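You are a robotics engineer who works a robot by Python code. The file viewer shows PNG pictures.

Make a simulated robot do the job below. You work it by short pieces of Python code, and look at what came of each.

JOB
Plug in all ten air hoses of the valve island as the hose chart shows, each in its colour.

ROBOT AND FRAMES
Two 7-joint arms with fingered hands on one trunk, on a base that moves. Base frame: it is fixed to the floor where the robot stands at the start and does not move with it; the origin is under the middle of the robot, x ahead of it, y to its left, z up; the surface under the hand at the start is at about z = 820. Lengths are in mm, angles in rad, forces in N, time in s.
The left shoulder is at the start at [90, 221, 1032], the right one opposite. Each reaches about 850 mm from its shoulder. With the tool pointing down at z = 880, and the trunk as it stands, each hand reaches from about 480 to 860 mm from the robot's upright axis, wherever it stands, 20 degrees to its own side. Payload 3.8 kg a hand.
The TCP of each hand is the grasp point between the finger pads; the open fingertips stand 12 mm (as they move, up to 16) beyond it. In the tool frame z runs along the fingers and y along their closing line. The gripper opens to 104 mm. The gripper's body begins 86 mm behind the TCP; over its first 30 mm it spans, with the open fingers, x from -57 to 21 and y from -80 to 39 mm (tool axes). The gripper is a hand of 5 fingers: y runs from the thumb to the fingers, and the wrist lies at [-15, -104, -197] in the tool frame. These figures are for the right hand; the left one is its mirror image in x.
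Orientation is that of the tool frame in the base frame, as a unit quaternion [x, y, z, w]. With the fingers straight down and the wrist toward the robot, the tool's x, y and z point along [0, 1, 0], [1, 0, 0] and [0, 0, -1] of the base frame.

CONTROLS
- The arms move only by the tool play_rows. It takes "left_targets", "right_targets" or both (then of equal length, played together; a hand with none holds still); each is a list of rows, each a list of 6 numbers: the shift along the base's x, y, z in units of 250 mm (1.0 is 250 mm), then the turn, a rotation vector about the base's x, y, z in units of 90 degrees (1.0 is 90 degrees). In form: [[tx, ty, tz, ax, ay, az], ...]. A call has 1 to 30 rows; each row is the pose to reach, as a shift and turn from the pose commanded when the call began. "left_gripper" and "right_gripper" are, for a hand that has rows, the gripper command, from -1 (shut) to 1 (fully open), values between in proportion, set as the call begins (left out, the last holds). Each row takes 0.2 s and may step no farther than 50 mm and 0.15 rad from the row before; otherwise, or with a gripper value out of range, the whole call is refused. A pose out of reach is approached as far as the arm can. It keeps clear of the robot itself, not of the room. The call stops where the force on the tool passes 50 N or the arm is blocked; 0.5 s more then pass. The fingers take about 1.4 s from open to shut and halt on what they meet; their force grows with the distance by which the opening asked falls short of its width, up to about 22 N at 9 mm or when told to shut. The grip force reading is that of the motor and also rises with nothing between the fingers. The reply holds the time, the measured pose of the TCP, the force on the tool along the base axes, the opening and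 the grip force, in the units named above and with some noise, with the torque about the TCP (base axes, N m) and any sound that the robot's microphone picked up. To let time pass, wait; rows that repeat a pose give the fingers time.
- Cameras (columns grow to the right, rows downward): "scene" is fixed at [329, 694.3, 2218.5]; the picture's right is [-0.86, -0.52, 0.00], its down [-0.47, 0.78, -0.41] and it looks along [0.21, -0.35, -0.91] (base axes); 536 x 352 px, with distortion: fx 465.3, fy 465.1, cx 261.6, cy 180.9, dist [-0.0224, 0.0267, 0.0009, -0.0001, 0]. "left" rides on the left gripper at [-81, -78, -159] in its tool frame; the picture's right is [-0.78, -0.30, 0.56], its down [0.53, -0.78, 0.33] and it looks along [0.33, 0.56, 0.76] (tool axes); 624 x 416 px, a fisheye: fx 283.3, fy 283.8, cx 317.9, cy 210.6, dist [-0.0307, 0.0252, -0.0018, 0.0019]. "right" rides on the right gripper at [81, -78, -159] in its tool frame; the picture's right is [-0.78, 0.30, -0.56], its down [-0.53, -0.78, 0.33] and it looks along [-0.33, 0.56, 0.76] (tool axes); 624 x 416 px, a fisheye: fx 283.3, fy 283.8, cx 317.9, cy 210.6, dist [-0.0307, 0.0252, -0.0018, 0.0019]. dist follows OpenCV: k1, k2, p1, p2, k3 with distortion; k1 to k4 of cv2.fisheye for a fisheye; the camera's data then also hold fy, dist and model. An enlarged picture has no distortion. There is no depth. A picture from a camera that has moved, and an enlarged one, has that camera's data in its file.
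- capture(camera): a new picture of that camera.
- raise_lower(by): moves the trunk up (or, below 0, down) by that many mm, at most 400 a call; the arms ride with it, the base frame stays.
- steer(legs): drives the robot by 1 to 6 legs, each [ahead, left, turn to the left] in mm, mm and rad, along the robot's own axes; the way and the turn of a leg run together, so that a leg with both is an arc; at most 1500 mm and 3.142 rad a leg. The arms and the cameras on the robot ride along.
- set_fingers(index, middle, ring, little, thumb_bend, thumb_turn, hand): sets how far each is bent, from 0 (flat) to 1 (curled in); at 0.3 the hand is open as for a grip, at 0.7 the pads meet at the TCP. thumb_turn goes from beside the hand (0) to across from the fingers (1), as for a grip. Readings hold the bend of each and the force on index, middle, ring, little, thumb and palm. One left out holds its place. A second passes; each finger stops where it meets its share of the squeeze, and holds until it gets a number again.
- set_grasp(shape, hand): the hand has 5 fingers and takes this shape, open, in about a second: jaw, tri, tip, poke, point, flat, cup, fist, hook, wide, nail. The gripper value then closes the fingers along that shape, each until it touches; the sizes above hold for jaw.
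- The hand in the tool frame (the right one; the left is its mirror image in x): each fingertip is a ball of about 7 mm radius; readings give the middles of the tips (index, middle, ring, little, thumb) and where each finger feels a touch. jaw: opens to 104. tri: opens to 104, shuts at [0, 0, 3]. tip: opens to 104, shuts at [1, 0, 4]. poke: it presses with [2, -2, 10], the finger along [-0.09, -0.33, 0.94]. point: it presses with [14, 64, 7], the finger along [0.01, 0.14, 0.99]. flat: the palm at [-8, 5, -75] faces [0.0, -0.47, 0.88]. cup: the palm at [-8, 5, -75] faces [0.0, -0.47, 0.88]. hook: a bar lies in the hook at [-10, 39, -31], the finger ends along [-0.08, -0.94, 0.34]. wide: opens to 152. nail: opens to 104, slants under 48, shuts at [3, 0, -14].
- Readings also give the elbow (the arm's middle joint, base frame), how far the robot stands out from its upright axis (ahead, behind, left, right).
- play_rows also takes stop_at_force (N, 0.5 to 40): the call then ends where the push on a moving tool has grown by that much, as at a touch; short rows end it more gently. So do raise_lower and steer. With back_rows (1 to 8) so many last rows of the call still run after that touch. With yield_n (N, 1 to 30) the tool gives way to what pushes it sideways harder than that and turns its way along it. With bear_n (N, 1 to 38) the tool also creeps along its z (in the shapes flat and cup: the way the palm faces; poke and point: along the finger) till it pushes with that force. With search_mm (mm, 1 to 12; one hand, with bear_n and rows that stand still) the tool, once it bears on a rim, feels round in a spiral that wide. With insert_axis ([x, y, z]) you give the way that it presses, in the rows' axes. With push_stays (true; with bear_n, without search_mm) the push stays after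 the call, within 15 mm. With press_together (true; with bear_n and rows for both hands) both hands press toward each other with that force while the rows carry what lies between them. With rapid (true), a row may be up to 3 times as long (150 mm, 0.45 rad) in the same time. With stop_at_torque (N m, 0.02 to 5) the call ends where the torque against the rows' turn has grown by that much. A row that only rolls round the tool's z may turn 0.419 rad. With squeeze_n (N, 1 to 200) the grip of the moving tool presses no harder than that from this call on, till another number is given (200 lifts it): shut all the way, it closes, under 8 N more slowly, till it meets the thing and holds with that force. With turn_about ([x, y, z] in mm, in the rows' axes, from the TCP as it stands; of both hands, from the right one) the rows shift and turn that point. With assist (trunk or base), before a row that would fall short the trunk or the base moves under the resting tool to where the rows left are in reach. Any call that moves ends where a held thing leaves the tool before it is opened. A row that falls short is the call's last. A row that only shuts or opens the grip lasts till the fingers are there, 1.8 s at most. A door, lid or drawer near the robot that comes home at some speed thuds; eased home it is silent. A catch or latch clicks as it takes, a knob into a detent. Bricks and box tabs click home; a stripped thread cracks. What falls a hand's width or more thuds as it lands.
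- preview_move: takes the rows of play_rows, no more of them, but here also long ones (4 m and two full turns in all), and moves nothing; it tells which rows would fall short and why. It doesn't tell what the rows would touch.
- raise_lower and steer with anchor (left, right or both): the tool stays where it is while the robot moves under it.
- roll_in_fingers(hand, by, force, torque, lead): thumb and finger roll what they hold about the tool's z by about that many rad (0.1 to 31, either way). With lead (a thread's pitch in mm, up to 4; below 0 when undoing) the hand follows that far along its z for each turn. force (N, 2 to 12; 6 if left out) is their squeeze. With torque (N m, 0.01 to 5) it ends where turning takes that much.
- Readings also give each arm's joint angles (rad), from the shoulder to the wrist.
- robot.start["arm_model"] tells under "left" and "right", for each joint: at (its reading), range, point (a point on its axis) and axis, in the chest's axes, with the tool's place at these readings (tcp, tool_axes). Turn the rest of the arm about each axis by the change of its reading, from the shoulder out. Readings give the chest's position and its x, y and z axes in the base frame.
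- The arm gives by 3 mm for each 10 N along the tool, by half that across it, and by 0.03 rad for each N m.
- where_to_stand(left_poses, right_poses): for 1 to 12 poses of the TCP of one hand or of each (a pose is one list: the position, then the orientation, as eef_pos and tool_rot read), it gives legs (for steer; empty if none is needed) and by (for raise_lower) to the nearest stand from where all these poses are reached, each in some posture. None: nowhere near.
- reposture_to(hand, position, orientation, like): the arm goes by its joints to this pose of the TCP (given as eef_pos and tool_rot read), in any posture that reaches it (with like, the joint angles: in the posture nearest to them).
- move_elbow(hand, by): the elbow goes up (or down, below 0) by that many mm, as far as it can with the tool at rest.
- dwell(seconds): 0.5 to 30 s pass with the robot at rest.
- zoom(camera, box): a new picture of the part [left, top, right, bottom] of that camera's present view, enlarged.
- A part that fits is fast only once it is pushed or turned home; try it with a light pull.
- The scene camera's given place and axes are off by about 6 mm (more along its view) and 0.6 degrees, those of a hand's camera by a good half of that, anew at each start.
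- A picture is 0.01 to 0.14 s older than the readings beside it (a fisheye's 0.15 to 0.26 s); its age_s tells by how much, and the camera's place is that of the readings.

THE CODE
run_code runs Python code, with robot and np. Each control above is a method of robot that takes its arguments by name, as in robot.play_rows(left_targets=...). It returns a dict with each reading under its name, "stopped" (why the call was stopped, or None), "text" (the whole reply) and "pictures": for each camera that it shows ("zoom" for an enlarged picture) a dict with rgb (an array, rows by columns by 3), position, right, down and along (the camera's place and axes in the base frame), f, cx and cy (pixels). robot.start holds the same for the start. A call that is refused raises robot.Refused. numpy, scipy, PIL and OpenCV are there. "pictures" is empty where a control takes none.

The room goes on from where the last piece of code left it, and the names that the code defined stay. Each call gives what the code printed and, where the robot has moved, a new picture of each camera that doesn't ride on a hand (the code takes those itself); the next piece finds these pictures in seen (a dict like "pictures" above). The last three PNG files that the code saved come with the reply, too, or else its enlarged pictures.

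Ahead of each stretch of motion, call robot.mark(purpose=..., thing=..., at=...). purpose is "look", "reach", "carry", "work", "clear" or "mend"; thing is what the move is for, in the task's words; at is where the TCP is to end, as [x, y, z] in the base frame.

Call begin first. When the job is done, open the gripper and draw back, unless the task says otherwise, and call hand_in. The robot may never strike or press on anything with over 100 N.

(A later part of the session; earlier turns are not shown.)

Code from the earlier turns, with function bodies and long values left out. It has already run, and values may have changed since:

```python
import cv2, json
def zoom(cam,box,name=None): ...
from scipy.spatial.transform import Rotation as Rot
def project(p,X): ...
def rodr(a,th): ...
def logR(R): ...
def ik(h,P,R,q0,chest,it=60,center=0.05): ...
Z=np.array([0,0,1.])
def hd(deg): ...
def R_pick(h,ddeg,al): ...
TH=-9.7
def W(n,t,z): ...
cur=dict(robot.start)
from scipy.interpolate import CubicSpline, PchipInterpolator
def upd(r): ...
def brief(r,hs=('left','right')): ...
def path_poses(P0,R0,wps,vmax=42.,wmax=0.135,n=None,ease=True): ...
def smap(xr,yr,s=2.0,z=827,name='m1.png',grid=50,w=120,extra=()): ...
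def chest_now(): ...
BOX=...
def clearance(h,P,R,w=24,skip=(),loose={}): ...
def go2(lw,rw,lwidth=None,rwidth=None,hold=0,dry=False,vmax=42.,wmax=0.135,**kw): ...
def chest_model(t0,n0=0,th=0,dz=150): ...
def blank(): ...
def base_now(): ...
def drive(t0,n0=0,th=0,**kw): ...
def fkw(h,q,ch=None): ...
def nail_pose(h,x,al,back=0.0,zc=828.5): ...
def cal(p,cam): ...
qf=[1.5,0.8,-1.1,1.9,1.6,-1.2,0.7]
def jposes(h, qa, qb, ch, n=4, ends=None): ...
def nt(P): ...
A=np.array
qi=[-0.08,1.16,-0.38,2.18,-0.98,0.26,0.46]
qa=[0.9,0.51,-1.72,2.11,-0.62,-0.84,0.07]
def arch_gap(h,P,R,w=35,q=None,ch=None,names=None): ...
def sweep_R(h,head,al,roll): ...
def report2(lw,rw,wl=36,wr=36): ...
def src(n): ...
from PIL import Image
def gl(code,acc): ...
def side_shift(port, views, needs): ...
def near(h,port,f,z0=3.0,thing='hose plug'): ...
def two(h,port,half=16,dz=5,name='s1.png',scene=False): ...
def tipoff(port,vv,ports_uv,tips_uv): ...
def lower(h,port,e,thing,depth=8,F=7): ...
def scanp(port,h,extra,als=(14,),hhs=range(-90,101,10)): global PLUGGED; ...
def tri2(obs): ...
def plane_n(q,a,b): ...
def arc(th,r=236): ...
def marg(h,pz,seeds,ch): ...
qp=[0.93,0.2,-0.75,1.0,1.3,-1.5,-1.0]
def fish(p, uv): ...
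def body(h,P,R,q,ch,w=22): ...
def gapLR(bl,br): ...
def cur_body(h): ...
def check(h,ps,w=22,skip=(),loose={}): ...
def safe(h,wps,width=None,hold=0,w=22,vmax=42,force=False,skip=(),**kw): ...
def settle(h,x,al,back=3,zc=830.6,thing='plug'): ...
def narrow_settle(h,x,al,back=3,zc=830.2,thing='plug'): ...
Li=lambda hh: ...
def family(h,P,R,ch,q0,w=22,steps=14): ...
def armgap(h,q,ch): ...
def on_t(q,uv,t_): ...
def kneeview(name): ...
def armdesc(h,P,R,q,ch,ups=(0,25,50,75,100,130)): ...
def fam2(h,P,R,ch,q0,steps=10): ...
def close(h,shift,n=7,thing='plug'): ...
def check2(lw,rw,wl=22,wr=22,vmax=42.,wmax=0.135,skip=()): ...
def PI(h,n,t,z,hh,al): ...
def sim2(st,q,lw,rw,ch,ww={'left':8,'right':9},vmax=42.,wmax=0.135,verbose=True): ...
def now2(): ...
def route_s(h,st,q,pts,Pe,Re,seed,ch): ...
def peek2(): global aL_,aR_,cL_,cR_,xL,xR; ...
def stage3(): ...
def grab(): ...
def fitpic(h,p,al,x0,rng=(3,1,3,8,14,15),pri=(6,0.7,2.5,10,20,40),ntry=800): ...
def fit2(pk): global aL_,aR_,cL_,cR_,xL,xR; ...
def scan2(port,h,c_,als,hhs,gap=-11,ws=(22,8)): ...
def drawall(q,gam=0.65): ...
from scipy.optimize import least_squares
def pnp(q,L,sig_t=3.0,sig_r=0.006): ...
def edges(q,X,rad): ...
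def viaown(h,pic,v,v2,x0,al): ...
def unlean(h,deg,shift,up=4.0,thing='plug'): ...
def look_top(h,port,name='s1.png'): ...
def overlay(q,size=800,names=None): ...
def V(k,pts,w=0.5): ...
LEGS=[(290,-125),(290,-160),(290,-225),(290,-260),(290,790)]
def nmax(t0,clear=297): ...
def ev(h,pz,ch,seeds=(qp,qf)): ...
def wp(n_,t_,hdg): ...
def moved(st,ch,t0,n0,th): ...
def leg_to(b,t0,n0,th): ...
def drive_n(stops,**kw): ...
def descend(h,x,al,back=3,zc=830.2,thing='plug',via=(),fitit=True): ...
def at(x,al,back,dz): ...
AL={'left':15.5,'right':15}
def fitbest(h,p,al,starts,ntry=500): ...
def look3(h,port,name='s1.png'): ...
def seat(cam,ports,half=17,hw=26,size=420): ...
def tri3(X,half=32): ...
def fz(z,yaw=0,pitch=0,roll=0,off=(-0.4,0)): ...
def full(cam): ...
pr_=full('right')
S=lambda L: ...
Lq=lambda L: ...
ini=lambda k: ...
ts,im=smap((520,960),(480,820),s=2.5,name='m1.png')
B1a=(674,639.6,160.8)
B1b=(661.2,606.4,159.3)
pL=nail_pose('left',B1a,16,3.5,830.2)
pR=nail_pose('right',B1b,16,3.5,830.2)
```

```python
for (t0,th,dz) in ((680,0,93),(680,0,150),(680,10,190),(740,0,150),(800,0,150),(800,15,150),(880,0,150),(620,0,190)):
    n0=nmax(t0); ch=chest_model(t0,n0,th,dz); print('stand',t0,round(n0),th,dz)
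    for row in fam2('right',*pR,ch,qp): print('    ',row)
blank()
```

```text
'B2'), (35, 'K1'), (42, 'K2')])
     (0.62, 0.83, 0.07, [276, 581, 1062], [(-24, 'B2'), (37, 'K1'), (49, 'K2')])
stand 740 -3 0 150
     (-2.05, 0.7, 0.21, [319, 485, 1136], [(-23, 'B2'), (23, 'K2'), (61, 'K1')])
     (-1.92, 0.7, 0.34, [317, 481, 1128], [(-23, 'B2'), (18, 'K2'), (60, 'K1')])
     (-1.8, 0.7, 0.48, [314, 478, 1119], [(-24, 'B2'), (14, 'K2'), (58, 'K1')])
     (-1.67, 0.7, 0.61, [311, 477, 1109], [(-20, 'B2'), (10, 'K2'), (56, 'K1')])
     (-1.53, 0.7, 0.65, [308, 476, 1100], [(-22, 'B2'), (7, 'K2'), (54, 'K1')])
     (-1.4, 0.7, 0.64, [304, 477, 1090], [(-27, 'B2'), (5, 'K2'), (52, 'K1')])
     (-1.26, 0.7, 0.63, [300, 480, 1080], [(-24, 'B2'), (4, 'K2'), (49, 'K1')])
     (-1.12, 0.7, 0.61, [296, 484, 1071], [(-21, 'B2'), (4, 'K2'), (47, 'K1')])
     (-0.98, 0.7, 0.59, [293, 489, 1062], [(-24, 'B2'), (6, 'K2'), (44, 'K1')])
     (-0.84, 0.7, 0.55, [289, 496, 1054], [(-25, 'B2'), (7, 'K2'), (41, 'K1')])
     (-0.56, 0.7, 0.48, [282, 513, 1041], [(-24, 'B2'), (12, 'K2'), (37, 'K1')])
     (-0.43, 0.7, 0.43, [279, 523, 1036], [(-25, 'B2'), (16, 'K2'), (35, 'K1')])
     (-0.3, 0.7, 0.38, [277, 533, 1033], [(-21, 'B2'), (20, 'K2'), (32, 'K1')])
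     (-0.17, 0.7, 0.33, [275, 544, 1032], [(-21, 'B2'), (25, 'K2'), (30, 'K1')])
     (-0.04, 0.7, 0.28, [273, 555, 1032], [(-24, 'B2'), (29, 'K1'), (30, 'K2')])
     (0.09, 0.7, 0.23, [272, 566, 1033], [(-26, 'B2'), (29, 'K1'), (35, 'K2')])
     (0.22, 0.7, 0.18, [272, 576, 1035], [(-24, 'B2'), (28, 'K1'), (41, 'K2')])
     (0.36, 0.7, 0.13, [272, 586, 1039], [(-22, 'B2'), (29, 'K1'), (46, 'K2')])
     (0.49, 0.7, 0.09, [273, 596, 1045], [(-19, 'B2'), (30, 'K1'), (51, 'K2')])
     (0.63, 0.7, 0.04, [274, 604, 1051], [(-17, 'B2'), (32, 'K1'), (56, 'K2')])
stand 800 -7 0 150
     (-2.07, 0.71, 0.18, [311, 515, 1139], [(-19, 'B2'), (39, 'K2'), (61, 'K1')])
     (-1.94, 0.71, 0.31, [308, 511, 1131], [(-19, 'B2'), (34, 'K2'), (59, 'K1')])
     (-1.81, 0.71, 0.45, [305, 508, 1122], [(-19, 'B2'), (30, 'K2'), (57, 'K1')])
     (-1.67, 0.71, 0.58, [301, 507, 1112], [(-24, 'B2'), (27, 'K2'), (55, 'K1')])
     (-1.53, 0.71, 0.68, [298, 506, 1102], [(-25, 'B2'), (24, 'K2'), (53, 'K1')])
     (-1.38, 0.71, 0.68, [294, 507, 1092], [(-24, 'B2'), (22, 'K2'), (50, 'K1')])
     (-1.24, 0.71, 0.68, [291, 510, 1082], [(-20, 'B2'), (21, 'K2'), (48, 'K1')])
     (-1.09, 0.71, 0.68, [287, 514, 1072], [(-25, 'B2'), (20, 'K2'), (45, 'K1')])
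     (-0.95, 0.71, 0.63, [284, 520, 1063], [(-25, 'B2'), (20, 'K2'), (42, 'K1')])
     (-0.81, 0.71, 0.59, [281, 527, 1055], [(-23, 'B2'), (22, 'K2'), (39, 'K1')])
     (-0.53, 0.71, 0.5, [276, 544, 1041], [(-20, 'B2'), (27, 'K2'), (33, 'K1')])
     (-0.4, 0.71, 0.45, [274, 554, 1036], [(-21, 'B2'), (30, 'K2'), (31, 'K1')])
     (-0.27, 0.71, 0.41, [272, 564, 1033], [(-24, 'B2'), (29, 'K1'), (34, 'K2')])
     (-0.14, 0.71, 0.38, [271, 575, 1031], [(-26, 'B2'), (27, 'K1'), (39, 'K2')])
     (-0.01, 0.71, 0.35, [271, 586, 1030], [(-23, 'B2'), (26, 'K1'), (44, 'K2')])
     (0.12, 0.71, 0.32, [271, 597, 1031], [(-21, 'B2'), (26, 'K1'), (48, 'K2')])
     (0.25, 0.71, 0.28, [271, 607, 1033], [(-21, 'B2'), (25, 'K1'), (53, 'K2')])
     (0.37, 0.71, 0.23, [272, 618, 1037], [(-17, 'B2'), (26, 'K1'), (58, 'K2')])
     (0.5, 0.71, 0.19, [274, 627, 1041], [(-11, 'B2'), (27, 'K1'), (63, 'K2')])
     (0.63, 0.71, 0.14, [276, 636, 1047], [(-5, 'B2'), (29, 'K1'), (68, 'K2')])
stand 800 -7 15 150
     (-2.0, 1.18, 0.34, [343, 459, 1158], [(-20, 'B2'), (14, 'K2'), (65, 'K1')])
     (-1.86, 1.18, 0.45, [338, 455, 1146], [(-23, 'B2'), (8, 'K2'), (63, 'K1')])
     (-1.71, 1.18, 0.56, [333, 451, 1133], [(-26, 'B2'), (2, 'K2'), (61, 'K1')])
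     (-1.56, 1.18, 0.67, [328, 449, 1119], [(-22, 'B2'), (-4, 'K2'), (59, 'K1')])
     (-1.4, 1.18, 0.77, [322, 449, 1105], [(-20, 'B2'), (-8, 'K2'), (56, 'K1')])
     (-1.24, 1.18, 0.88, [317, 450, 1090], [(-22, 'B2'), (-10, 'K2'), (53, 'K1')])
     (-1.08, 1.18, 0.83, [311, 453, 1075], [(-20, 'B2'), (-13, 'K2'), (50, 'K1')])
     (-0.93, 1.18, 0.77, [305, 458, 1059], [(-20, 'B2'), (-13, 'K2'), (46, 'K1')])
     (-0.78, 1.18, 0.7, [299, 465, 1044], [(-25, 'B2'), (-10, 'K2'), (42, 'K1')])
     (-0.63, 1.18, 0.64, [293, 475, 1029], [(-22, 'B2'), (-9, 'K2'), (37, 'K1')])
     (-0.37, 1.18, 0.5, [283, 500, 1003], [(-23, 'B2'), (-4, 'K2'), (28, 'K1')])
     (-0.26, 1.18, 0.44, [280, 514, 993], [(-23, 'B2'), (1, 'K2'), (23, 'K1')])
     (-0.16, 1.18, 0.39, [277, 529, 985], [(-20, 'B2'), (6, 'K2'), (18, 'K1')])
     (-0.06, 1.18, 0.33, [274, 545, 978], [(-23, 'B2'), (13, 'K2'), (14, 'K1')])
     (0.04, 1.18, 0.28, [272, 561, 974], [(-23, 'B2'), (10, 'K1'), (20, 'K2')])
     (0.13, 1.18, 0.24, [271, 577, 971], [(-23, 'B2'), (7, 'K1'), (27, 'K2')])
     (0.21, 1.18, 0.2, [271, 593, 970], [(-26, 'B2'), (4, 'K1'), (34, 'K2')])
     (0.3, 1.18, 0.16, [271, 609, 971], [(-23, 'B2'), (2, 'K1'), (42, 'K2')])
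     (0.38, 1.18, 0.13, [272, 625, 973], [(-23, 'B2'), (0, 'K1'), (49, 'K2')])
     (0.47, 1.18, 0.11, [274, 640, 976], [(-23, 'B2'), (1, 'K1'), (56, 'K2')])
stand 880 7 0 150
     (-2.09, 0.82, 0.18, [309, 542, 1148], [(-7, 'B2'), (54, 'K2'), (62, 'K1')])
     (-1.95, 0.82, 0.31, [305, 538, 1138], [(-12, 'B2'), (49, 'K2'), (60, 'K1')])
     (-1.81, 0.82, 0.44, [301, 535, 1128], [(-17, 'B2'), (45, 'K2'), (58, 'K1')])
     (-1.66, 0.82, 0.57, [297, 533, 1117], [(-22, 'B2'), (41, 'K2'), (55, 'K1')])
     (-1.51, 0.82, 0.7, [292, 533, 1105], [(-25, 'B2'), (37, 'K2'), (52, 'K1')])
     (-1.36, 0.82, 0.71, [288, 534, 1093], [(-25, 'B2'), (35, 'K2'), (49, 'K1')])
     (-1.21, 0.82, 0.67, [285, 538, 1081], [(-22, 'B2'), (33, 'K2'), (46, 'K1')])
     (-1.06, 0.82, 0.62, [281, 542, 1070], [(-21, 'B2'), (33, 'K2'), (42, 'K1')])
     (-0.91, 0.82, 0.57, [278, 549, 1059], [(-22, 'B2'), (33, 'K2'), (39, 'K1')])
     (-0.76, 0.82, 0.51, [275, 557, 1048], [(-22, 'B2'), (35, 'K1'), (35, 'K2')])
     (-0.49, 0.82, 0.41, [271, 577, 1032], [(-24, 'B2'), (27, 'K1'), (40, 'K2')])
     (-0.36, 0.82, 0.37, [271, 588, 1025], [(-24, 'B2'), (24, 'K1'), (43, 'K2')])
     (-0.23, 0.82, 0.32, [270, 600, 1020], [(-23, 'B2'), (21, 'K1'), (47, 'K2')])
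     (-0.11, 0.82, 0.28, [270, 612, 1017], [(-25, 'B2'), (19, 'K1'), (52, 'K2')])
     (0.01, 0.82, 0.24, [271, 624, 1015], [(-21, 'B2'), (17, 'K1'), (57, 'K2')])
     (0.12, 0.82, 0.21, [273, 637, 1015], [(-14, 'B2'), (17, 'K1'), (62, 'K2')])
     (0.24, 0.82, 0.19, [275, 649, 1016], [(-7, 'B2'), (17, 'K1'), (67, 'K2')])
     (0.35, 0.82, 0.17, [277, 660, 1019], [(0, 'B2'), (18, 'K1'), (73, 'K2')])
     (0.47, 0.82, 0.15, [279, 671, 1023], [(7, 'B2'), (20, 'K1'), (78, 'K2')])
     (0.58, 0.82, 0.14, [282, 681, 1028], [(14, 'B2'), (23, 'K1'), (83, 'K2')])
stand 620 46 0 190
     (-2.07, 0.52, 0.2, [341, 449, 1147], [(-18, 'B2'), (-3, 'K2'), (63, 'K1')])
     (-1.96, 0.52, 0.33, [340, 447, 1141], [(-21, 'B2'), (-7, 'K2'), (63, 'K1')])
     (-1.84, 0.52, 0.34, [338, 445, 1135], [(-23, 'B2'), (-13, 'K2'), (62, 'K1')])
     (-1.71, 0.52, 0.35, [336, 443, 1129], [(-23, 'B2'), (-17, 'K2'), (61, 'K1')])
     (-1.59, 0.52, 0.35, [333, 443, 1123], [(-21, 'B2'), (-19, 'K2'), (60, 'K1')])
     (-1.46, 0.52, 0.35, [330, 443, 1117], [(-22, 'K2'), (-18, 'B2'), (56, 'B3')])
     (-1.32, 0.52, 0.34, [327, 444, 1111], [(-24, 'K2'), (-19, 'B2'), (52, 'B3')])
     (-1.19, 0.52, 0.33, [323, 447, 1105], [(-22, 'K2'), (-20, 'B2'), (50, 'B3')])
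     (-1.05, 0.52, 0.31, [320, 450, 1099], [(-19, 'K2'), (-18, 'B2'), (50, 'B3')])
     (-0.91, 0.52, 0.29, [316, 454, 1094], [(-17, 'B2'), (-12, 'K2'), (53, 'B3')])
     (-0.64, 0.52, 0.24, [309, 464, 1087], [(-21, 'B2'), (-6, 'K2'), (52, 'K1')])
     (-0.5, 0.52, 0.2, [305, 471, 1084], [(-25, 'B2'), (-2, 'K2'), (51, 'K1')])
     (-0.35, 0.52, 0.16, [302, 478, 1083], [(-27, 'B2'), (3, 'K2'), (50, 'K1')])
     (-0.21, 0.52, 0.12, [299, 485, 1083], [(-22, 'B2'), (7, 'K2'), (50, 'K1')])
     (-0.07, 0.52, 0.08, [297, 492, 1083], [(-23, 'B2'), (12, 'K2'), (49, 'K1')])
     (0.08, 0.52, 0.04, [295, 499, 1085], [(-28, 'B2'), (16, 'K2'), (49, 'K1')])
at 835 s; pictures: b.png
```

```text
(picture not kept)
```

```python
for back,out in ((3.5,0),(20,6),(26,6),(30,6),(30,3),(34,3)):
    P_,R_=nail_pose('left',B1a,16,back,829.5); lat=np.cross(hd(B1a[2]),Z)
    print(back,out,lat.round(2),clearance('left',P_+lat*out,R_,22,loose={'b':B1b,'a':B1a})[:3])
def pick_eval(t0,th,dz,xl,xr,al=16,q3=None):
    n0=nmax(t0); ch=chest_model(t0,n0,th,dz); pl=nail_pose('left',xl,al,3.5,830.2); pr=nail_pose('right',xr,al,3.5,830.2)
    l=ev('left',pl,ch); q,e_,m,_=ik('right',*pr,qp,ch,it=60,center=0.02)
    print(t0,round(n0),th,dz,'L',l[0],'R',round(e_),round(m,2),q.round(2),armdesc('right',*pr,q,ch))
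xl=(B1a[0]+7,B1a[1]+19,157)
for t0 in (720,760,800):
  for th in (-10,-5,0):
    for dz in (70,100,130): pick_eval(t0,th,dz,xl,B1b)
blank()
```

```text
3.5 0 [ 0.33  0.94 -0.  ] [(-7.1, 'b', 'idx'), (-4.9, 'a', 'thumb'), (2.2, 'table', 'idx')]
20 6 [ 0.33  0.94 -0.  ] [(-5.3, 'a', 'idx'), (2.1, 'b', 'idx'), (2.2, 'table', 'idx')]
26 6 [ 0.33  0.94 -0.  ] [(-3.2, 'a', 'idx'), (2.2, 'table', 'idx'), (4.9, 'b', 'idx')]
30 6 [ 0.33  0.94 -0.  ] [(0.6, 'a', 'idx'), (2.2, 'table', 'idx'), (7.5, 'b', 'idx')]
30 3 [ 0.33  0.94 -0.  ] [(1.7, 'a', 'idx'), (2.2, 'table', 'idx'), (5.7, 'b', 'idx')]
34 3 [ 0.33  0.94 -0.  ] [(2.2, 'table', 'idx'), (5.3, 'a', 'idx'), (9.1, 'b', 'idx')]
720 1 -10 70 L 0.49 R 0 0.43 [ 1.33  0.03 -1.02  0.84  1.55 -1.41 -0.83] [(-26, 'B2'), (-23, 'K2'), (31, 'K1')]
720 1 -10 100 L 0.51 R 0 0.35 [ 1.29 -0.05 -1.    0.64  1.53 -1.39 -0.96] [(-24, 'B2'), (-3, 'K2'), (37, 'K1')]
720 1 -10 130 L 0.51 R 3 0.15 [ 1.32 -0.25 -0.89  0.2   1.47 -1.35 -1.21] [(-24, 'B2'), (38, 'K2'), (49, 'K1')]
720 1 -5 70 L 0.46 R 0 0.58 [ 1.26  0.18 -0.96  1.02  1.52 -1.42 -0.75] [(-26, 'K2'), (-22, 'B2'), (29, 'K1')]
720 1 -5 100 L 0.47 R 0 0.52 [ 1.21  0.12 -0.95  0.87  1.5  -1.39 -0.86] [(-22, 'B2'), (-20, 'K2'), (34, 'K1')]
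720 1 -5 130 L 0.21 R 0 0.43 [ 1.18  0.03 -0.93  0.65  1.48 -1.36 -1.  ] [(-27, 'B2'), (2, 'K2'), (41, 'K1')]
720 1 0 70 L 0.43 R 0 0.59 [ 1.19  0.32 -0.89  1.16  1.51 -1.42 -0.69] [(-26, 'K2'), (-17, 'B2'), (19, 'B3')]
720 1 0 100 L 0.2 R 0 0.62 [ 1.13  0.26 -0.89  1.03  1.48 -1.39 -0.78] [(-23, 'K2'), (-22, 'B2'), (32, 'K1')]
720 1 0 130 L -0.2 R 0 0.6 [ 1.09  0.19 -0.88  0.87  1.46 -1.36 -0.9 ] [(-20, 'B2'), (-14, 'K2'), (38, 'K1')]
760 -5 -10 70 L 0.5 R 0 0.49 [ 1.33  0.09 -0.98  0.83  1.56 -1.46 -0.89] [(-23, 'B2'), (-13, 'K2'), (29, 'K1')]
760 -5 -10 100 L 0.51 R 0 0.4 [ 1.29 -0.   -0.96  0.62  1.53 -1.43 -1.02] [(-24, 'B2'), (9, 'K2'), (35, 'K1')]
760 -5 -10 130 L 0.33 R 5 0.23 [ 1.3  -0.16 -0.86  0.27  1.45 -1.4  -1.23] [(-15, 'B2'), (49, 'K1'), (54, 'K2')]
760 -5 -5 70 L 0.47 R 0 0.55 [ 1.26  0.24 -0.93  1.01  1.55 -1.46 -0.81] [(-25, 'B2'), (-25, 'K2'), (27, 'K1')]
760 -5 -5 100 L 0.33 R 0 0.58 [ 1.21  0.18 -0.92  0.85  1.51 -1.43 -0.92] [(-21, 'B2'), (-9, 'K2'), (32, 'K1')]
760 -5 -5 130 L -0.16 R 0 0.48 [ 1.18  0.08 -0.9   0.63  1.49 -1.4  -1.06] [(-21, 'B2'), (14, 'K2'), (39, 'K1')]
760 -5 0 70 L 0.29 R 0 0.55 [ 1.19  0.39 -0.87  1.16  1.54 -1.45 -0.75] [(-24, 'K2'), (-19, 'B2'), (25, 'K1')]
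760 -5 0 100 L -0.16 R 0 0.58 [ 1.13  0.33 -0.86  1.02  1.51 -1.43 -0.85] [(-28, 'B2'), (-21, 'K2'), (30, 'K1')]
760 -5 0 130 L -0.3 R 0 0.61 [ 1.09  0.25 -0.85  0.85  1.48 -1.4  -0.96] [(-22, 'B2'), (-3, 'K2'), (36, 'K1')]
800 -7 -10 70 L 0.52 R 0 0.51 [ 1.32  0.16 -0.96  0.85  1.58 -1.5  -0.93] [(-23, 'B2'), (-4, 'K2'), (27, 'K1')]
800 -7 -10 100 L 0.47 R 0 0.47 [ 1.28  0.07 -0.94  0.65  1.54 -1.47 -1.06] [(-26, 'B2'), (17, 'K2'), (33, 'K1')]
800 -7 -10 130 L -0.01 R 3 0.14 [ 1.33 -0.13 -0.83  0.18  1.45 -1.44 -1.32] [(-18, 'B2'), (46, 'K1'), (48, 'K2')]
800 -7 -5 70 L 0.44 R 0 0.52 [ 1.25  0.32 -0.91  1.02  1.58 -1.49 -0.86] [(-22, 'B2'), (-16, 'K2'), (25, 'K1')]
800 -7 -5 100 L -0.01 R 0 0.54 [ 1.2   0.25 -0.9   0.87  1.54 -1.47 -0.97] [(-19, 'B2'), (0, 'K2'), (30, 'K1')]
800 -7 -5 130 L -0.21 R 0 0.55 [ 1.18  0.15 -0.87  0.65  1.5  -1.44 -1.1 ] [(-22, 'B2'), (23, 'K2'), (37, 'K1')]
800 -7 0 70 L -0.05 R 0 0.52 [ 1.18  0.46 -0.85  1.16  1.58 -1.48 -0.8 ] [(-24, 'K2'), (-21, 'B2'), (24, 'K1')]
800 -7 0 100 L -0.22 R 0 0.55 [ 1.12  0.4  -0.84  1.03  1.54 -1.46 -0.9 ] [(-23, 'B2'), (-11, 'K2'), (29, 'K1')]
800 -7 0 130 L -0.41 R 0 0.57 [ 1.08  0.32 -0.83  0.86  1.51 -1.44 -1.01] [(-24, 'B2'), (7, 'K2'), (35, 'K1')]
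at 835 s; pictures: b.png
```

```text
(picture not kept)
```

```python
q=cal(zoom('right',[280,0,520,240]),'right'); k=900/q['rgb'].shape[1]; im=cv2.resize(q['rgb'],None,fx=k,fy=k,interpolation=cv2.INTER_CUBIC)
for t_ in (850,1000,1150,1300,1500):
    for n_ in range(-500,301,50):
        X=W(n_,t_,0)
        if (X-q['position'])@A(q['along'])>0:
            u=project(q,X)*k; cv2.circle(im,(int(u[0]),int(u[1])),3,(255,0,0) if t_<=1150 else (0,0,255),-1)
Image.fromarray(im).save('s1.png')
```

```text
at 835 s; pictures: s1.png
```

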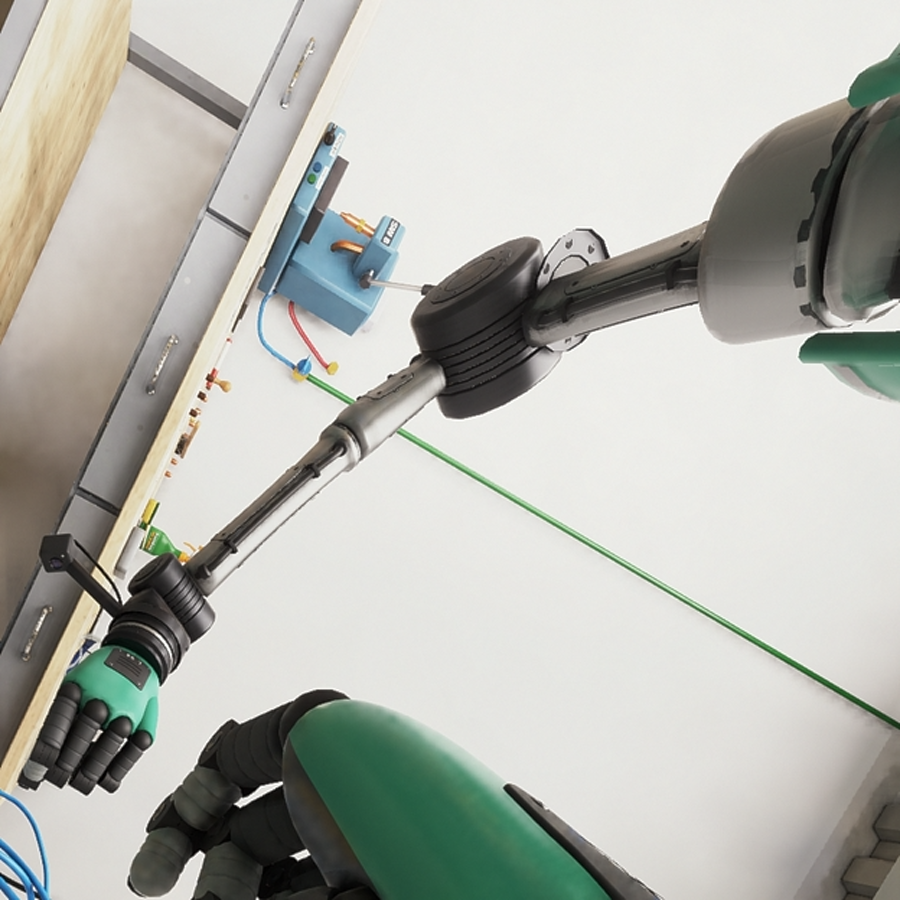

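```python
q=pr_; k=1200/q['rgb'].shape[1]; im=cv2.resize(q['rgb'],None,fx=k,fy=k,interpolation=cv2.INTER_CUBIC)
for t_,col in ((800,(255,0,0)),(1150,(255,0,255)),(1500,(0,0,255)),(2000,(0,160,0))):
    for n_ in range(-500,301,50):
        X=W(n_,t_,0)
        if (X-q['position'])@A(q['along'])>0:
            u=project(q,X)*k; cv2.circle(im,(int(u[0]),int(u[1])),3,col,-1)
Image.fromarray(im[:700,200:1100]).resize((1350,1050)).save('s1.png')
```

```text
at 835 s; pictures: s1.png
```

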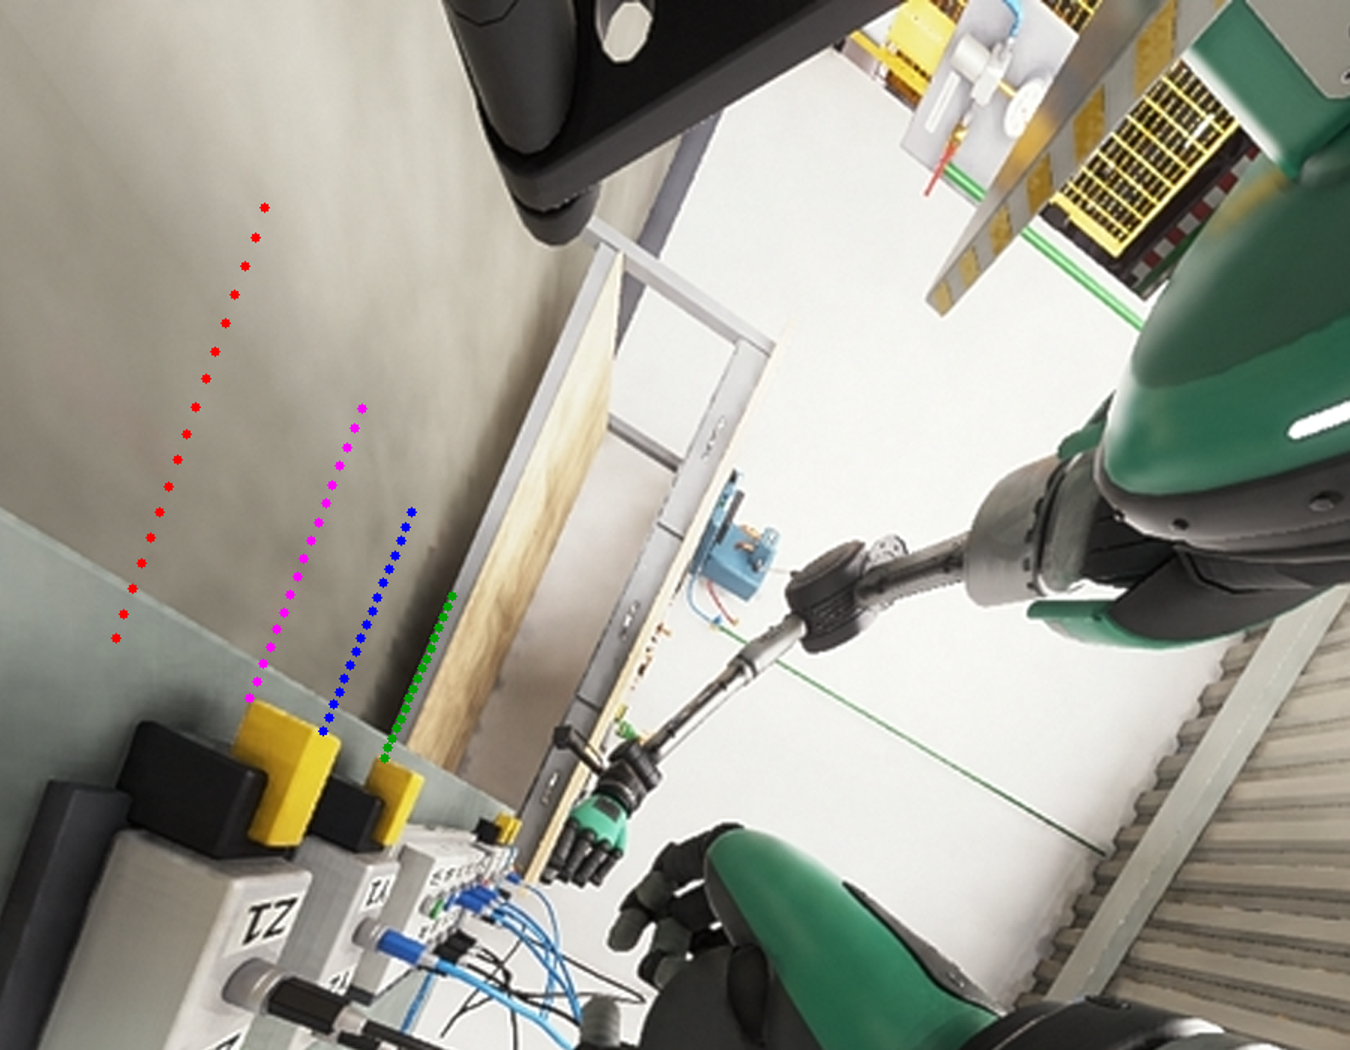

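```python
SB=(780,-12,-10); st,q=now2(); ch=chest_now(); b=base_now()
def back_to(P,R,S,b=None):
    # pose that is to hold at stand S, as seen from the present stand
    b=b or base_now(); Q=rodr(Z,b[2]-np.radians(TH+S[2])); return A([b[0],b[1],0])+Q@(P-W(S[1],S[0],0)),Q@R
Le=back_to(W(500,800,1195),R_pick('left',158,20),SB); Re=back_to(W(420,660,1200),R_pick('right',165,25),SB)
print(nt(Le[0]),nt(Re[0]))
lw=route_s('left',st,q,[(W(300,340,1040),0.25),(W(290,320,1160),0.65)],*Le,qf,ch)
rw=route_s('right',st,q,[(W(280,40,1090),0.3),(W(290,60,1180),0.7)],*Re,qf,ch)
st1,q1=sim2(st,q,lw,rw,ch,{'left':22,'right':22})
for s in np.linspace(0,1,9):
    s2,c2=moved(st1,ch,-38+s*818,-74+s*62,30-40*s)
    print(round(s,2),[ (nt(s2[h][0]),arch_gap(h,*s2[h],22,q1[h],c2)[0][:3]) for h in s2])
blank()
```

```text
[306, 306, 1195] [335, 147, 1200]
left end [ 1.76  0.48 -1.44  0.95  2.3  -1.74 -0.86] 0 0.27
right end [ 1.71  0.46 -1.36  1.17  2.31 -1.68 -0.64] 0 0.33
21 rows; hands (59, 'idx', 'curl', 20)
  left margin 0.16 q [ 1.6   0.44 -1.1   0.95  2.03 -1.85 -0.79] fixed [(58.6, 'h2A', 'idx', 0)] arches [(60, 'B2', 'idx', [372, 352, 937], 0), (62, 'B3', 'thumb', [373, 388, 955], 0), (62, 'B4', 'idx', [371, 300, 938], 0)]
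  right margin -218.63 q [-1.15  2.57  1.33  1.18  2.65 -1.54 -0.81] fixed [(74.7, 'hZ1', 'thumb', 0)] arches [(62, 'K4', 'thumb', [373, 36, 975], 0), (100, 'B4', 'thumb', [423, 40, 989], 0), (128, 'B3', 'idx', [374, 122, 946], 0)]
0.0 [([305, 306, 1195], (107, 'K2', 'curl')), ([334, 148, 1200], (67, 'K4', 'curl'))]
0.12 [([342, 374, 1195], (71, 'K2', 'curl')), ([356, 214, 1200], (62, 'K4', 'thumb'))]
0.25 [([375, 440, 1195], (61, 'K2', 'idx')), ([376, 279, 1200], (89, 'B3', 'curl'))]
0.38 [([405, 503, 1195], (80, 'K2', 'idx')), ([391, 343, 1200], (70, 'K2', 'idx'))]
0.5 [([431, 565, 1195], (125, 'K2', 'idx')), ([404, 406, 1200], (60, 'K2', 'thumb'))]
0.62 [([454, 625, 1195], (140, 'B2', 'idx')), ([413, 469, 1200], (67, 'K2', 'thumb'))]
0.75 [([473, 684, 1195], (169, 'B2', 'idx')), ([419, 532, 1200], (98, 'K2', 'thumb'))]
0.88 [([489, 742, 1195], (211, 'B2', 'idx')), ([421, 596, 1200], (141, 'B2', 'thumb'))]
1.0 [([500, 800, 1195], (256, 'B2', 'idx')), ([420, 660, 1200], (160, 'B2', 'thumb'))]
at 835 s; pictures: b.png
```

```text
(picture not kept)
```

```python
Le=back_to(W(500,800,1170),R_pick('left',158,15),SB); Re=back_to(W(420,660,1175),R_pick('right',165,18),SB)
ws={}
for h,E in (('left',Le),('right',Re)):
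    qe=ik(h,*E,qf,ch)[0]; J=jposes(h,q[h],qe,ch,6,(st[h],E)); print(h,qe.round(2),[nt(p) for p,_ in J]); ws[h]=J
st1,q1=sim2(st,q,ws['left'],ws['right'],ch,{'left':22,'right':22})
blank()
```

```text
left [ 1.7   0.56 -1.4   1.11  2.22 -1.63 -0.88] [[393, 445, 994], [420, 506, 1005], [419, 510, 1006], [401, 459, 1024], [365, 380, 1079], [306, 306, 1170]]
right [ 1.66  0.53 -1.34  1.32  2.21 -1.57 -0.67] [[399, 39, 965], [441, 58, 948], [444, 93, 959], [419, 129, 1004], [380, 149, 1079], [335, 147, 1175]]
20 rows; hands (59, 'idx', 'curl', 19)
  left margin -177.24 q [ 1.99  0.54 -1.93  1.1  -0.53  1.49  2.1 ] fixed [(30.1, 'h1A', 'idx', 1)] arches [(-18, 'K2', 'palm', [415, 429, 1133], 13), (2, 'B3', 'idx', [381, 381, 992], 2), (26, 'B2', 'idx', [402, 375, 976], 2)]
  right margin 0.19 q [ 1.66  0.53 -1.34  1.32  2.21 -1.57 -0.67] fixed [(6.7, 'hZ2', 'thumb', 5)] arches [(-17, 'K4', 'palm', [403, 112, 1063], 11), (-11, 'B4', 'curl', [437, 86, 1035], 8), (11, 'B3', 'idx', [410, 161, 1001], 11)]
at 835 s; pictures: b.png
```

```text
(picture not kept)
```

```python
def track(h,st_h,q0,wps,ch,w=22,arch=True):
    ps=path_poses(*st_h,wps); q_=A(q0); mm=9; g=(999,); jump=0
    for i,(P_,R_) in enumerate(ps):
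        q2,e_,m,_=ik(h,P_,R_,q_,ch,it=14,center=0.02); jump=max(jump,np.abs(q2-q_).max()); q_=q2; mm=min(mm,m if e_<3 else -e_)
        if mm<-5: return mm,g,jump,len(ps),q_
        if arch: g=min(g,arch_gap(h,P_,R_,w,q_,ch)[0][:3]+(i,))
    return round(float(mm),2),g,round(float(jump),2),len(ps),q_
import io,contextlib
def quiet(f,*a,**k):
    with contextlib.redirect_stdout(io.StringIO()): return f(*a,**k)
cands={'left':[[(W(310,t1,1040),s1),(W(300,t2,1140),s2)] for t1,t2 in ((340,320),(380,350)) for s1,s2 in ((0.25,0.65),(0.4,0.8),(0.2,0.5))],
       'right':[[(W(n1,t1,z1),s1),(W(n2,t2,z2),s2)] for n1,t1,z1,n2,t2,z2 in ((320,10,1050,335,50,1140),(330,-20,1060,340,30,1150),(300,60,1030,310,110,1120)) for s1,s2 in ((0.25,0.65),(0.4,0.8),(0.2,0.5))]}
res={}
for h,E in (('left',Le),('right',Re)):
    for i,c_ in enumerate(cands[h]):
        w_=quiet(route_s,h,st,q,c_,*E,qf,ch); o=track(h,st[h],q[h],w_,ch); res[h,i]=w_; print(h,i,o[:4],o[4].round(2))
blank()
```

```text
left 0 (0.23, (60, 'B2', 'idx', 0), 0.21, 20) [ 1.5   0.5  -1.03  1.11  1.94 -1.78 -0.79]
left 1 (0.25, (57, 'B2', 'idx', 0), 0.27, 20) [ 1.52  0.51 -1.06  1.11  1.97 -1.76 -0.8 ]
left 2 (0.2, (61, 'B2', 'idx', 0), 0.23, 20) [ 1.5   0.5  -1.02  1.11  1.94 -1.78 -0.79]
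left 3 (0.25, (59, 'B2', 'idx', 0), 0.2, 20) [ 1.53  0.51 -1.07  1.11  1.98 -1.76 -0.8 ]
left 4 (0.27, (57, 'B2', 'idx', 0), 0.31, 20) [ 1.56  0.52 -1.13  1.11  2.02 -1.73 -0.81]
left 5 (0.25, (60, 'B2', 'idx', 0), 0.22, 20) [ 1.52  0.51 -1.06  1.11  1.97 -1.76 -0.8 ]
right 0 (np.float64(-25.813885403322857), (61, 'K4', 'thumb', 0), np.float64(0.5482957320372488), 16) [ 0.09  1.73 -0.66  2.51  2.02  0.19 -2.01]
right 1 (np.float64(-16.428616328790923), (58, 'K4', 'thumb', 0), np.float64(0.5462225134657936), 16) [-0.08  1.77 -0.44  2.51  2.3   0.14 -2.09]
right 2 (np.float64(-42.86763087037443), (62, 'K4', 'thumb', 0), np.float64(0.5332175674469024), 16) [ 0.11  1.77 -0.66  2.51  2.03  0.21 -2.01]
right 3 (np.float64(-28.2629186592576), (64, 'K4', 'thumb', 0), np.float64(0.34685345333483286), 16) [ 0.17  1.88 -0.76  2.51  1.51  0.26 -1.46]
right 4 (np.float64(-22.957715870806197), (61, 'K4', 'thumb', 0), np.float64(0.28899833073071124), 16) [ 0.23  1.86 -0.75  2.51  1.54  0.14 -1.31]
right 5 (np.float64(-43.868684982587425), (65, 'K4', 'thumb', 0), np.float64(0.32976707308452), 16) [ 0.2   1.93 -0.78  2.51  1.5   0.29 -1.43]
right 6 (np.float64(-15.258341014444404), (57, 'K4', 'thumb', 0), np.float64(1.2551327135581336), 16) [ 0.64  1.49 -1.21  2.51  2.86  0.23 -2.99]
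right 7 (np.float64(-95.80795939123969), (56, 'K4', 'thumb', 0), np.float64(1.250276632079811), 16) [ 1.46  1.5  -1.98  2.51  2.86  0.23 -3.  ]
right 8 (np.float64(-28.80922267863326), (57, 'K4', 'thumb', 0), np.float64(1.3333916414763989), 16) [ 0.76  1.48 -1.32  2.51  2.86  0.27 -3.  ]
at 835 s; pictures: b.png
```

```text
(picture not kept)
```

```python
cR=[[(W(n1,t1,z1),s1),(W(n2,t2,z2),s2)] for n1,t1,z1,n2,t2,z2 in ((400,-40,1010,400,20,1130),(380,-50,1000,380,0,1100),(420,-70,1020,420,0,1140)) for s1,s2 in ((0.3,0.7),(0.4,0.8),(0.5,0.85))]
for i,c_ in enumerate(cR):
    w_=quiet(route_s,'right',st,q,c_,*Re,qf,ch); o=track('right',st['right'],q['right'],w_,ch); res['right',i]=w_; print(i,o[:4],o[4].round(2))
blank()
```

```text
0 (np.float64(-9.720286779531701), (45, 'K4', 'curl', 12), np.float64(0.42997426559453744), 16) [-0.82  2.57  0.82  1.48 -0.23  1.2   2.02]
1 (np.float64(-12.075433524151752), (41, 'K4', 'curl', 13), np.float64(0.39272645750154767), 17) [-0.87  2.57  0.87  1.44 -0.26  1.25  2.05]
2 (np.float64(-13.19002090477824), (40, 'K4', 'curl', 13), np.float64(0.3710749653247182), 17) [-0.89  2.57  0.89  1.42 -0.27  1.28  2.05]
3 (np.float64(-8.199246431867063), (38, 'K4', 'curl', 12), np.float64(0.43150317816223777), 16) [-0.82  2.57  0.81  1.51 -0.23  1.18  2.02]
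4 (np.float64(-9.347334776995678), (35, 'K4', 'curl', 13), np.float64(0.4050689308806833), 17) [-0.86  2.57  0.85  1.48 -0.25  1.23  2.04]
5 (np.float64(-10.507972139523421), (34, 'K4', 'curl', 14), np.float64(0.3576586578280917), 18) [-0.88  2.57  0.88  1.45 -0.27  1.26  2.06]
6 (np.float64(-11.806645606448335), (50, 'K4', 'curl', 13), np.float64(0.3687108598522106), 17) [-0.86  2.57  0.87  1.44 -0.26  1.24  2.05]
7 (np.float64(-13.39997788922075), (47, 'K4', 'curl', 13), np.float64(0.3646535815963452), 17) [-0.89  2.57  0.89  1.41 -0.27  1.28  2.06]
8 (np.float64(-15.715126814968638), (47, 'K4', 'curl', 14), np.float64(0.3240017495694488), 18) [-0.91  2.57  0.93  1.39 -0.29  1.31  2.07]
at 835 s; pictures: b.png
```

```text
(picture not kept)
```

```python
def jroute(h,st_h,q0,qs,E,ch,k=3):
    out=[]; qq=[A(q0)]+[A(x) for x in qs]; n=len(qs)
    P0,R0=fkw(h,qq[0],ch)[:2]; P1,R1=fkw(h,qq[-1],ch)[:2]; da,db=st_h[0]-P0,E[0]-P1; wa,wb=logR(st_h[1]@R0.T),logR(E[1]@R1.T)
    f=PchipInterpolator(np.linspace(0,1,n+1),np.array(qq),axis=0)
    for s in np.linspace(0,1,n*k+1)[1:]:
        p,r=fkw(h,f(s),ch)[:2]; out.append((p+da*(1-s)+db*s,Rot.from_rotvec(wa*(1-s)+wb*s).as_matrix()@r))
    return out
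def posik(h,P,q0,ch,free=(0,1,2,3)):
    q_=A(q0,float); free=list(free)
    def f(x):
        y=q_.copy(); y[free]=x; return np.r_[(fkw(h,y,ch)[0]-P),(x-q_[free])*20]
    s=least_squares(f,q_[free]); y=q_.copy(); y[free]=s.x; return y
qe=ik('right',*Re,qf,ch)[0]; q0=q['right']
for i,(p1,p2) in enumerate([((360,-20,1020),(360,30,1120)),((340,0,1010),(340,50,1110)),((380,-40,1030),(370,20,1130))]):
    m1=posik('right',W(*p1),q0+(qe-q0)*0.35,ch); m2=posik('right',W(*p2),q0+(qe-q0)*0.7,ch)
    w_=jroute('right',st['right'],q0,[m1,m2,qe],Re,ch); o=track('right',st['right'],q0,w_,ch); res['right',i]=w_; print(i,m1.round(2),m2.round(2),o[:4],o[4].round(2))
blank()
```

```text
0 [ 0.66  1.66 -0.95  2.47  1.23 -0.4  -0.99] [ 1.29  1.3  -1.06  2.22  1.76 -1.03 -0.82] (0.05, (47, 'K4', 'curl', 12), 0.31, 15) [ 1.47  0.47 -1.04  1.32  1.99 -1.7  -0.59]
1 [ 0.64  1.59 -0.96  2.47  1.23 -0.4  -0.99] [ 1.27  1.23 -1.08  2.21  1.76 -1.03 -0.82] (0.05, (46, 'K4', 'curl', 12), 0.3, 15) [ 1.47  0.46 -1.03  1.32  1.99 -1.71 -0.59]
2 [ 0.68  1.73 -0.95  2.47  1.23 -0.4  -0.99] [ 1.3   1.33 -1.05  2.22  1.76 -1.03 -0.82] (0.05, (49, 'K4', 'curl', 13), 0.33, 16) [ 1.49  0.47 -1.07  1.32  2.01 -1.69 -0.6 ]
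at 835 s; pictures: b.png
```

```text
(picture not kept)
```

```python
for i,(p1,p2) in enumerate([((420,-30,1020),(410,40,1110)),((400,0,1030),(390,50,1100)),((430,-10,1050),(410,60,1130))]):
    m1=posik('right',W(*p1),q0+(qe-q0)*0.35,ch); m2=posik('right',W(*p2),q0+(qe-q0)*0.7,ch)
    w_=jroute('right',st['right'],q0,[m1,m2,qe],Re,ch); o=track('right',st['right'],q0,w_,ch); res['right',i]=w_; print(i,m1.round(2),m2.round(2),o[:4],o[4].round(2))
lw=res['left',1]; rw=res['right',0]
check2(lw,rw); blank()
```

```text
0 [ 0.67  1.61 -0.93  2.33  1.23 -0.4  -0.99] [ 1.27  1.21 -1.08  2.03  1.76 -1.03 -0.82] (0.16, (29, 'K4', 'idx', 2), 0.32, 16) [ 1.46  0.46 -1.01  1.32  1.97 -1.72 -0.58]
1 [ 0.67  1.55 -0.92  2.36  1.23 -0.4  -0.99] [ 1.26  1.19 -1.09  2.05  1.76 -1.03 -0.82] (0.16, (27, 'K4', 'idx', 2), 0.29, 15) [ 1.48  0.47 -1.06  1.32  2.01 -1.7  -0.59]
2 [ 0.7   1.58 -0.89  2.32  1.23 -0.4  -0.99] [ 1.29  1.16 -1.05  2.01  1.76 -1.03 -0.82] (0.16, (29, 'K4', 'idx', 2), 0.28, 16) [ 1.48  0.47 -1.04  1.32  2.   -1.7  -0.59]
20 rows; hands (59, 'idx', 'curl', 19)
  left margin 0.18 fixed [(56.0, 'h2A', 'idx', 0), (56.7, 'h3A', 'idx', 0)] arches [(57, 'B2', 'idx', [372, 352, 937], 0), (59, 'B3', 'thumb', [372, 389, 948], 0), (60, 'B4', 'idx', [370, 304, 931], 0)]
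  right margin 0.16 fixed [(50.9, 'hZ1', 'idx', 2), (73.5, 'PZ1', 'idx', 2)] arches [(29, 'K4', 'idx', [375, 39, 982], 3), (52, 'B4', 'idx', [423, 40, 989], 4), (110, 'B3', 'idx', [377, 124, 953], 2)]
20 rows: ['every row is in reach']
at 835 s; pictures: scene, b.png
```

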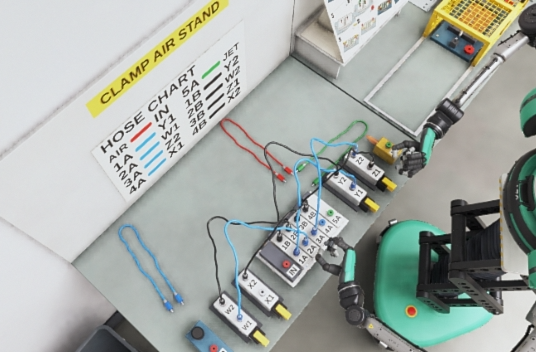

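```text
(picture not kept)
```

```python
robot.mark(purpose='reach',thing='last blue hose',at=[674.,640.,830.])
r=go2(lw,rw,lwidth=22,rwidth=22)
st1,q1=now2(); ch=chest_now(); print(cur['trunk travel left (down, up)'],cur['left_elbow'],cur['right_elbow'])
for s in np.linspace(0,1,9):
    s2,c2=moved(st1,ch,-38+s*818,-74+s*62,30-40*s)
    print(round(s,2),[ (nt(s2[h][0]),arch_gap(h,*s2[h],22,q1[h],c2)[0][:3]) for h in s2])
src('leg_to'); blank()
```

```text
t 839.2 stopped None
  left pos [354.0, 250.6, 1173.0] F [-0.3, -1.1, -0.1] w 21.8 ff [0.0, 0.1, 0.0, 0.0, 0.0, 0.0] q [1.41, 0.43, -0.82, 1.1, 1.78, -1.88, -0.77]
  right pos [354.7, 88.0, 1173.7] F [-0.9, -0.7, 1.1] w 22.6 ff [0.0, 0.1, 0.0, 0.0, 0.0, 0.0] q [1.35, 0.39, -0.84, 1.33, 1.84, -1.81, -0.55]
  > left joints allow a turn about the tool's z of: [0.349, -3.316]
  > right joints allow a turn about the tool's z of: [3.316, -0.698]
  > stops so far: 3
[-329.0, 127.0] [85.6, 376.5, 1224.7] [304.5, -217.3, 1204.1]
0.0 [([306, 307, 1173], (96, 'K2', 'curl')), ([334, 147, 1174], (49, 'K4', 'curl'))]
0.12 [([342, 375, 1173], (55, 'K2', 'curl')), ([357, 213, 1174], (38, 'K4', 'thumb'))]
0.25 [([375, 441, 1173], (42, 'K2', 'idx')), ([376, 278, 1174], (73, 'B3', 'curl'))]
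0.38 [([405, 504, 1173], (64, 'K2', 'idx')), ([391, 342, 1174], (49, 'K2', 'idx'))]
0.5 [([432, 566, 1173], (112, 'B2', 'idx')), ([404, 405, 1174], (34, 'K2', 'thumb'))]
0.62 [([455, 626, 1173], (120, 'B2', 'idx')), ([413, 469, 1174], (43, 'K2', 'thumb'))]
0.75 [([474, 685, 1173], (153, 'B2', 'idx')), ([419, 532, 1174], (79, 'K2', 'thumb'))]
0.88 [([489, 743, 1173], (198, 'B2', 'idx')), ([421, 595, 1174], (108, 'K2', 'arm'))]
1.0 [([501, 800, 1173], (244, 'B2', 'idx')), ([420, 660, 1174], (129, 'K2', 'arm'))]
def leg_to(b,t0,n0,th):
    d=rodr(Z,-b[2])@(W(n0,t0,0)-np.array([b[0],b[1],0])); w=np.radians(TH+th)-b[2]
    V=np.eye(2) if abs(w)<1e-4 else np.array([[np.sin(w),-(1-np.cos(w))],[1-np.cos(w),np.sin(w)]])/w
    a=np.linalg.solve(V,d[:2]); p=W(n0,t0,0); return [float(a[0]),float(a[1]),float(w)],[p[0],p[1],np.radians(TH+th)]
at 839 s; pictures: scene, b.png
```

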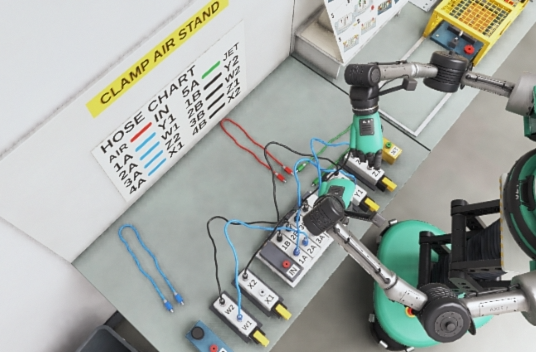

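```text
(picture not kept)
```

```python
r=drive(*SB); print(r['text'].split('\n')[-1]); 
ts,im=smap((600,800),(540,720),s=3,name='m1.png')
```

```text
t 843.5 stopped None
  left pos [632.8, 711.6, 1172.6] F [0.1, -0.2, -0.8] w 21.8 ff [0.0, 0.1, 0.1, 0.0, 0.1, 0.0] q [1.41, 0.43, -0.82, 1.1, 1.78, -1.88, -0.77]
  right pos [528.5, 586.8, 1176.3] F [-0.3, 0.9, 0.0] w 22.6 ff [0.1, 0.0, 0.0, 0.0, 0.0, 0.0] q [1.35, 0.39, -0.84, 1.33, 1.84, -1.81, -0.55]
  > stops so far: 3
base n,t,th -13.2 781.2 -9.67
stops so far: 3
at 844 s; pictures: scene, m1.png
```

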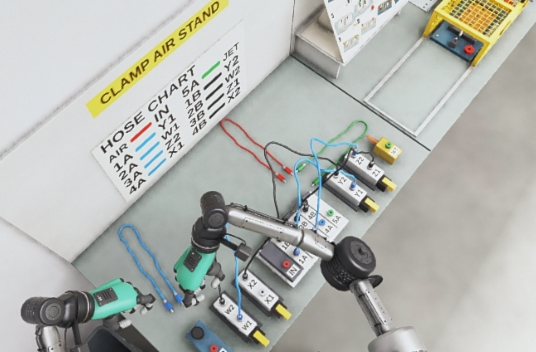

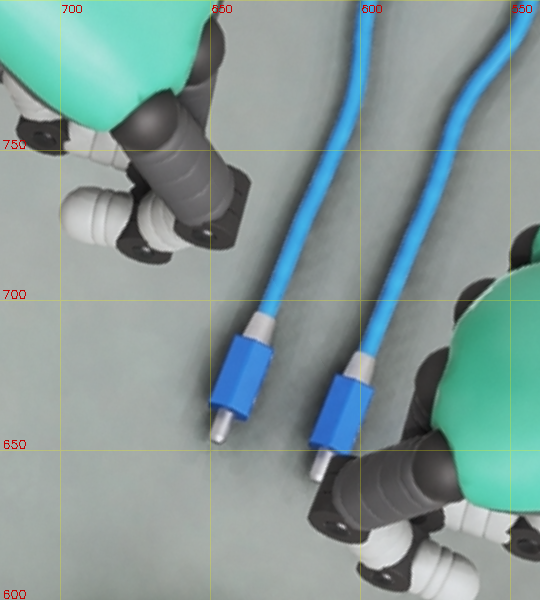

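```python
st,q=now2(); b=base_now(); ch2=chest_model(781.2,-13.2,-9.67,100); print(chest_now()[0],chest_model(781.2,-13.2,-9.67,198)[0],ch2[0])
for h in st:
    P_,R_=st[h]; q2,e_,m,_=ik(h,P_-[0,0,98],R_,q[h],ch2,it=30,center=0.0); print(h,q2.round(2),round(e_),round(m,2),nt(fkw(h,q2,ch2)[2][3]),arch_gap(h,P_-[0,0,98],R_,22,q2,ch2)[:2])
blank()
```

```text
[ 104.   777.9 1259.1] [  99.80883953  778.86640081 1252.28      ] [ 133.76985379  766.92682326 1148.4       ]
left [ 1.48  0.49 -0.76  1.28  1.81 -1.89 -0.64] 0 0.11 [359, 1064, 1097] [(196, 'K1', 'idx', [449, 633, 956]), (199, 'B2', 'idx', [416, 592, 1026])]
right [ 1.44  0.42 -0.79  1.48  1.86 -1.82 -0.43] 0 0.19 [253, 409, 1084] [(50, 'K2', 'arm', [416, 435, 1128]), (66, 'B2', 'thumb', [425, 580, 1039])]
at 844 s; pictures: b.png
```

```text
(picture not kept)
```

```python
print(cur['time'],cur['trunk travel left (down, up)'],cur['left_eef_pos'])
if cur['trunk travel left (down, up)'][0]<-300:
    robot.mark(purpose='reach',thing='last blue hose',at=[674.,640.,830.])
    r=upd(robot.raise_lower(by=-98)); brief(r)
print(cur['trunk travel left (down, up)'],cur['right_elbow'])
st,q=now2(); ch=chest_now()
for h in st: print(h,nt(st[h][0]),arch_gap(h,*st[h],22,q[h],ch)[:2])
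blank()
```

```text
843.5 [-330.0, 126.0] [632.8, 711.6, 1172.6]
t 845.4 stopped None
  left pos [628.6, 710.7, 1075.2] F [0.2, 0.1, 0.3] w 21.8 ff [0.0, 0.0, 0.0, 0.1, 0.1, 0.0] q [1.34, 0.37, -0.54, 1.26, 1.61, -2.01, -0.65]
  right pos [525.7, 585.6, 1078.9] F [0.0, -0.9, 0.3] w 22.6 ff [0.1, 0.1, 0.0, 0.0, 0.1, 0.0] q [1.27, 0.29, -0.57, 1.47, 1.66, -1.96, -0.43]
  > stops so far: 3
[-232.0, 224.0] [321.6, 392.7, 1061.4]
left [500, 806, 1075] [(194, 'K1', 'idx', [449, 633, 956]), (196, 'B2', 'idx', [416, 592, 1026])]
right [420, 666, 1079] [(56, 'K2', 'arm', [416, 435, 1128]), (65, 'B2', 'thumb', [425, 580, 1039])]
at 845 s; pictures: scene, b.png
```

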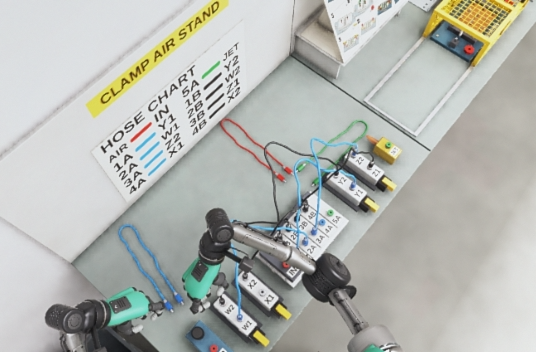

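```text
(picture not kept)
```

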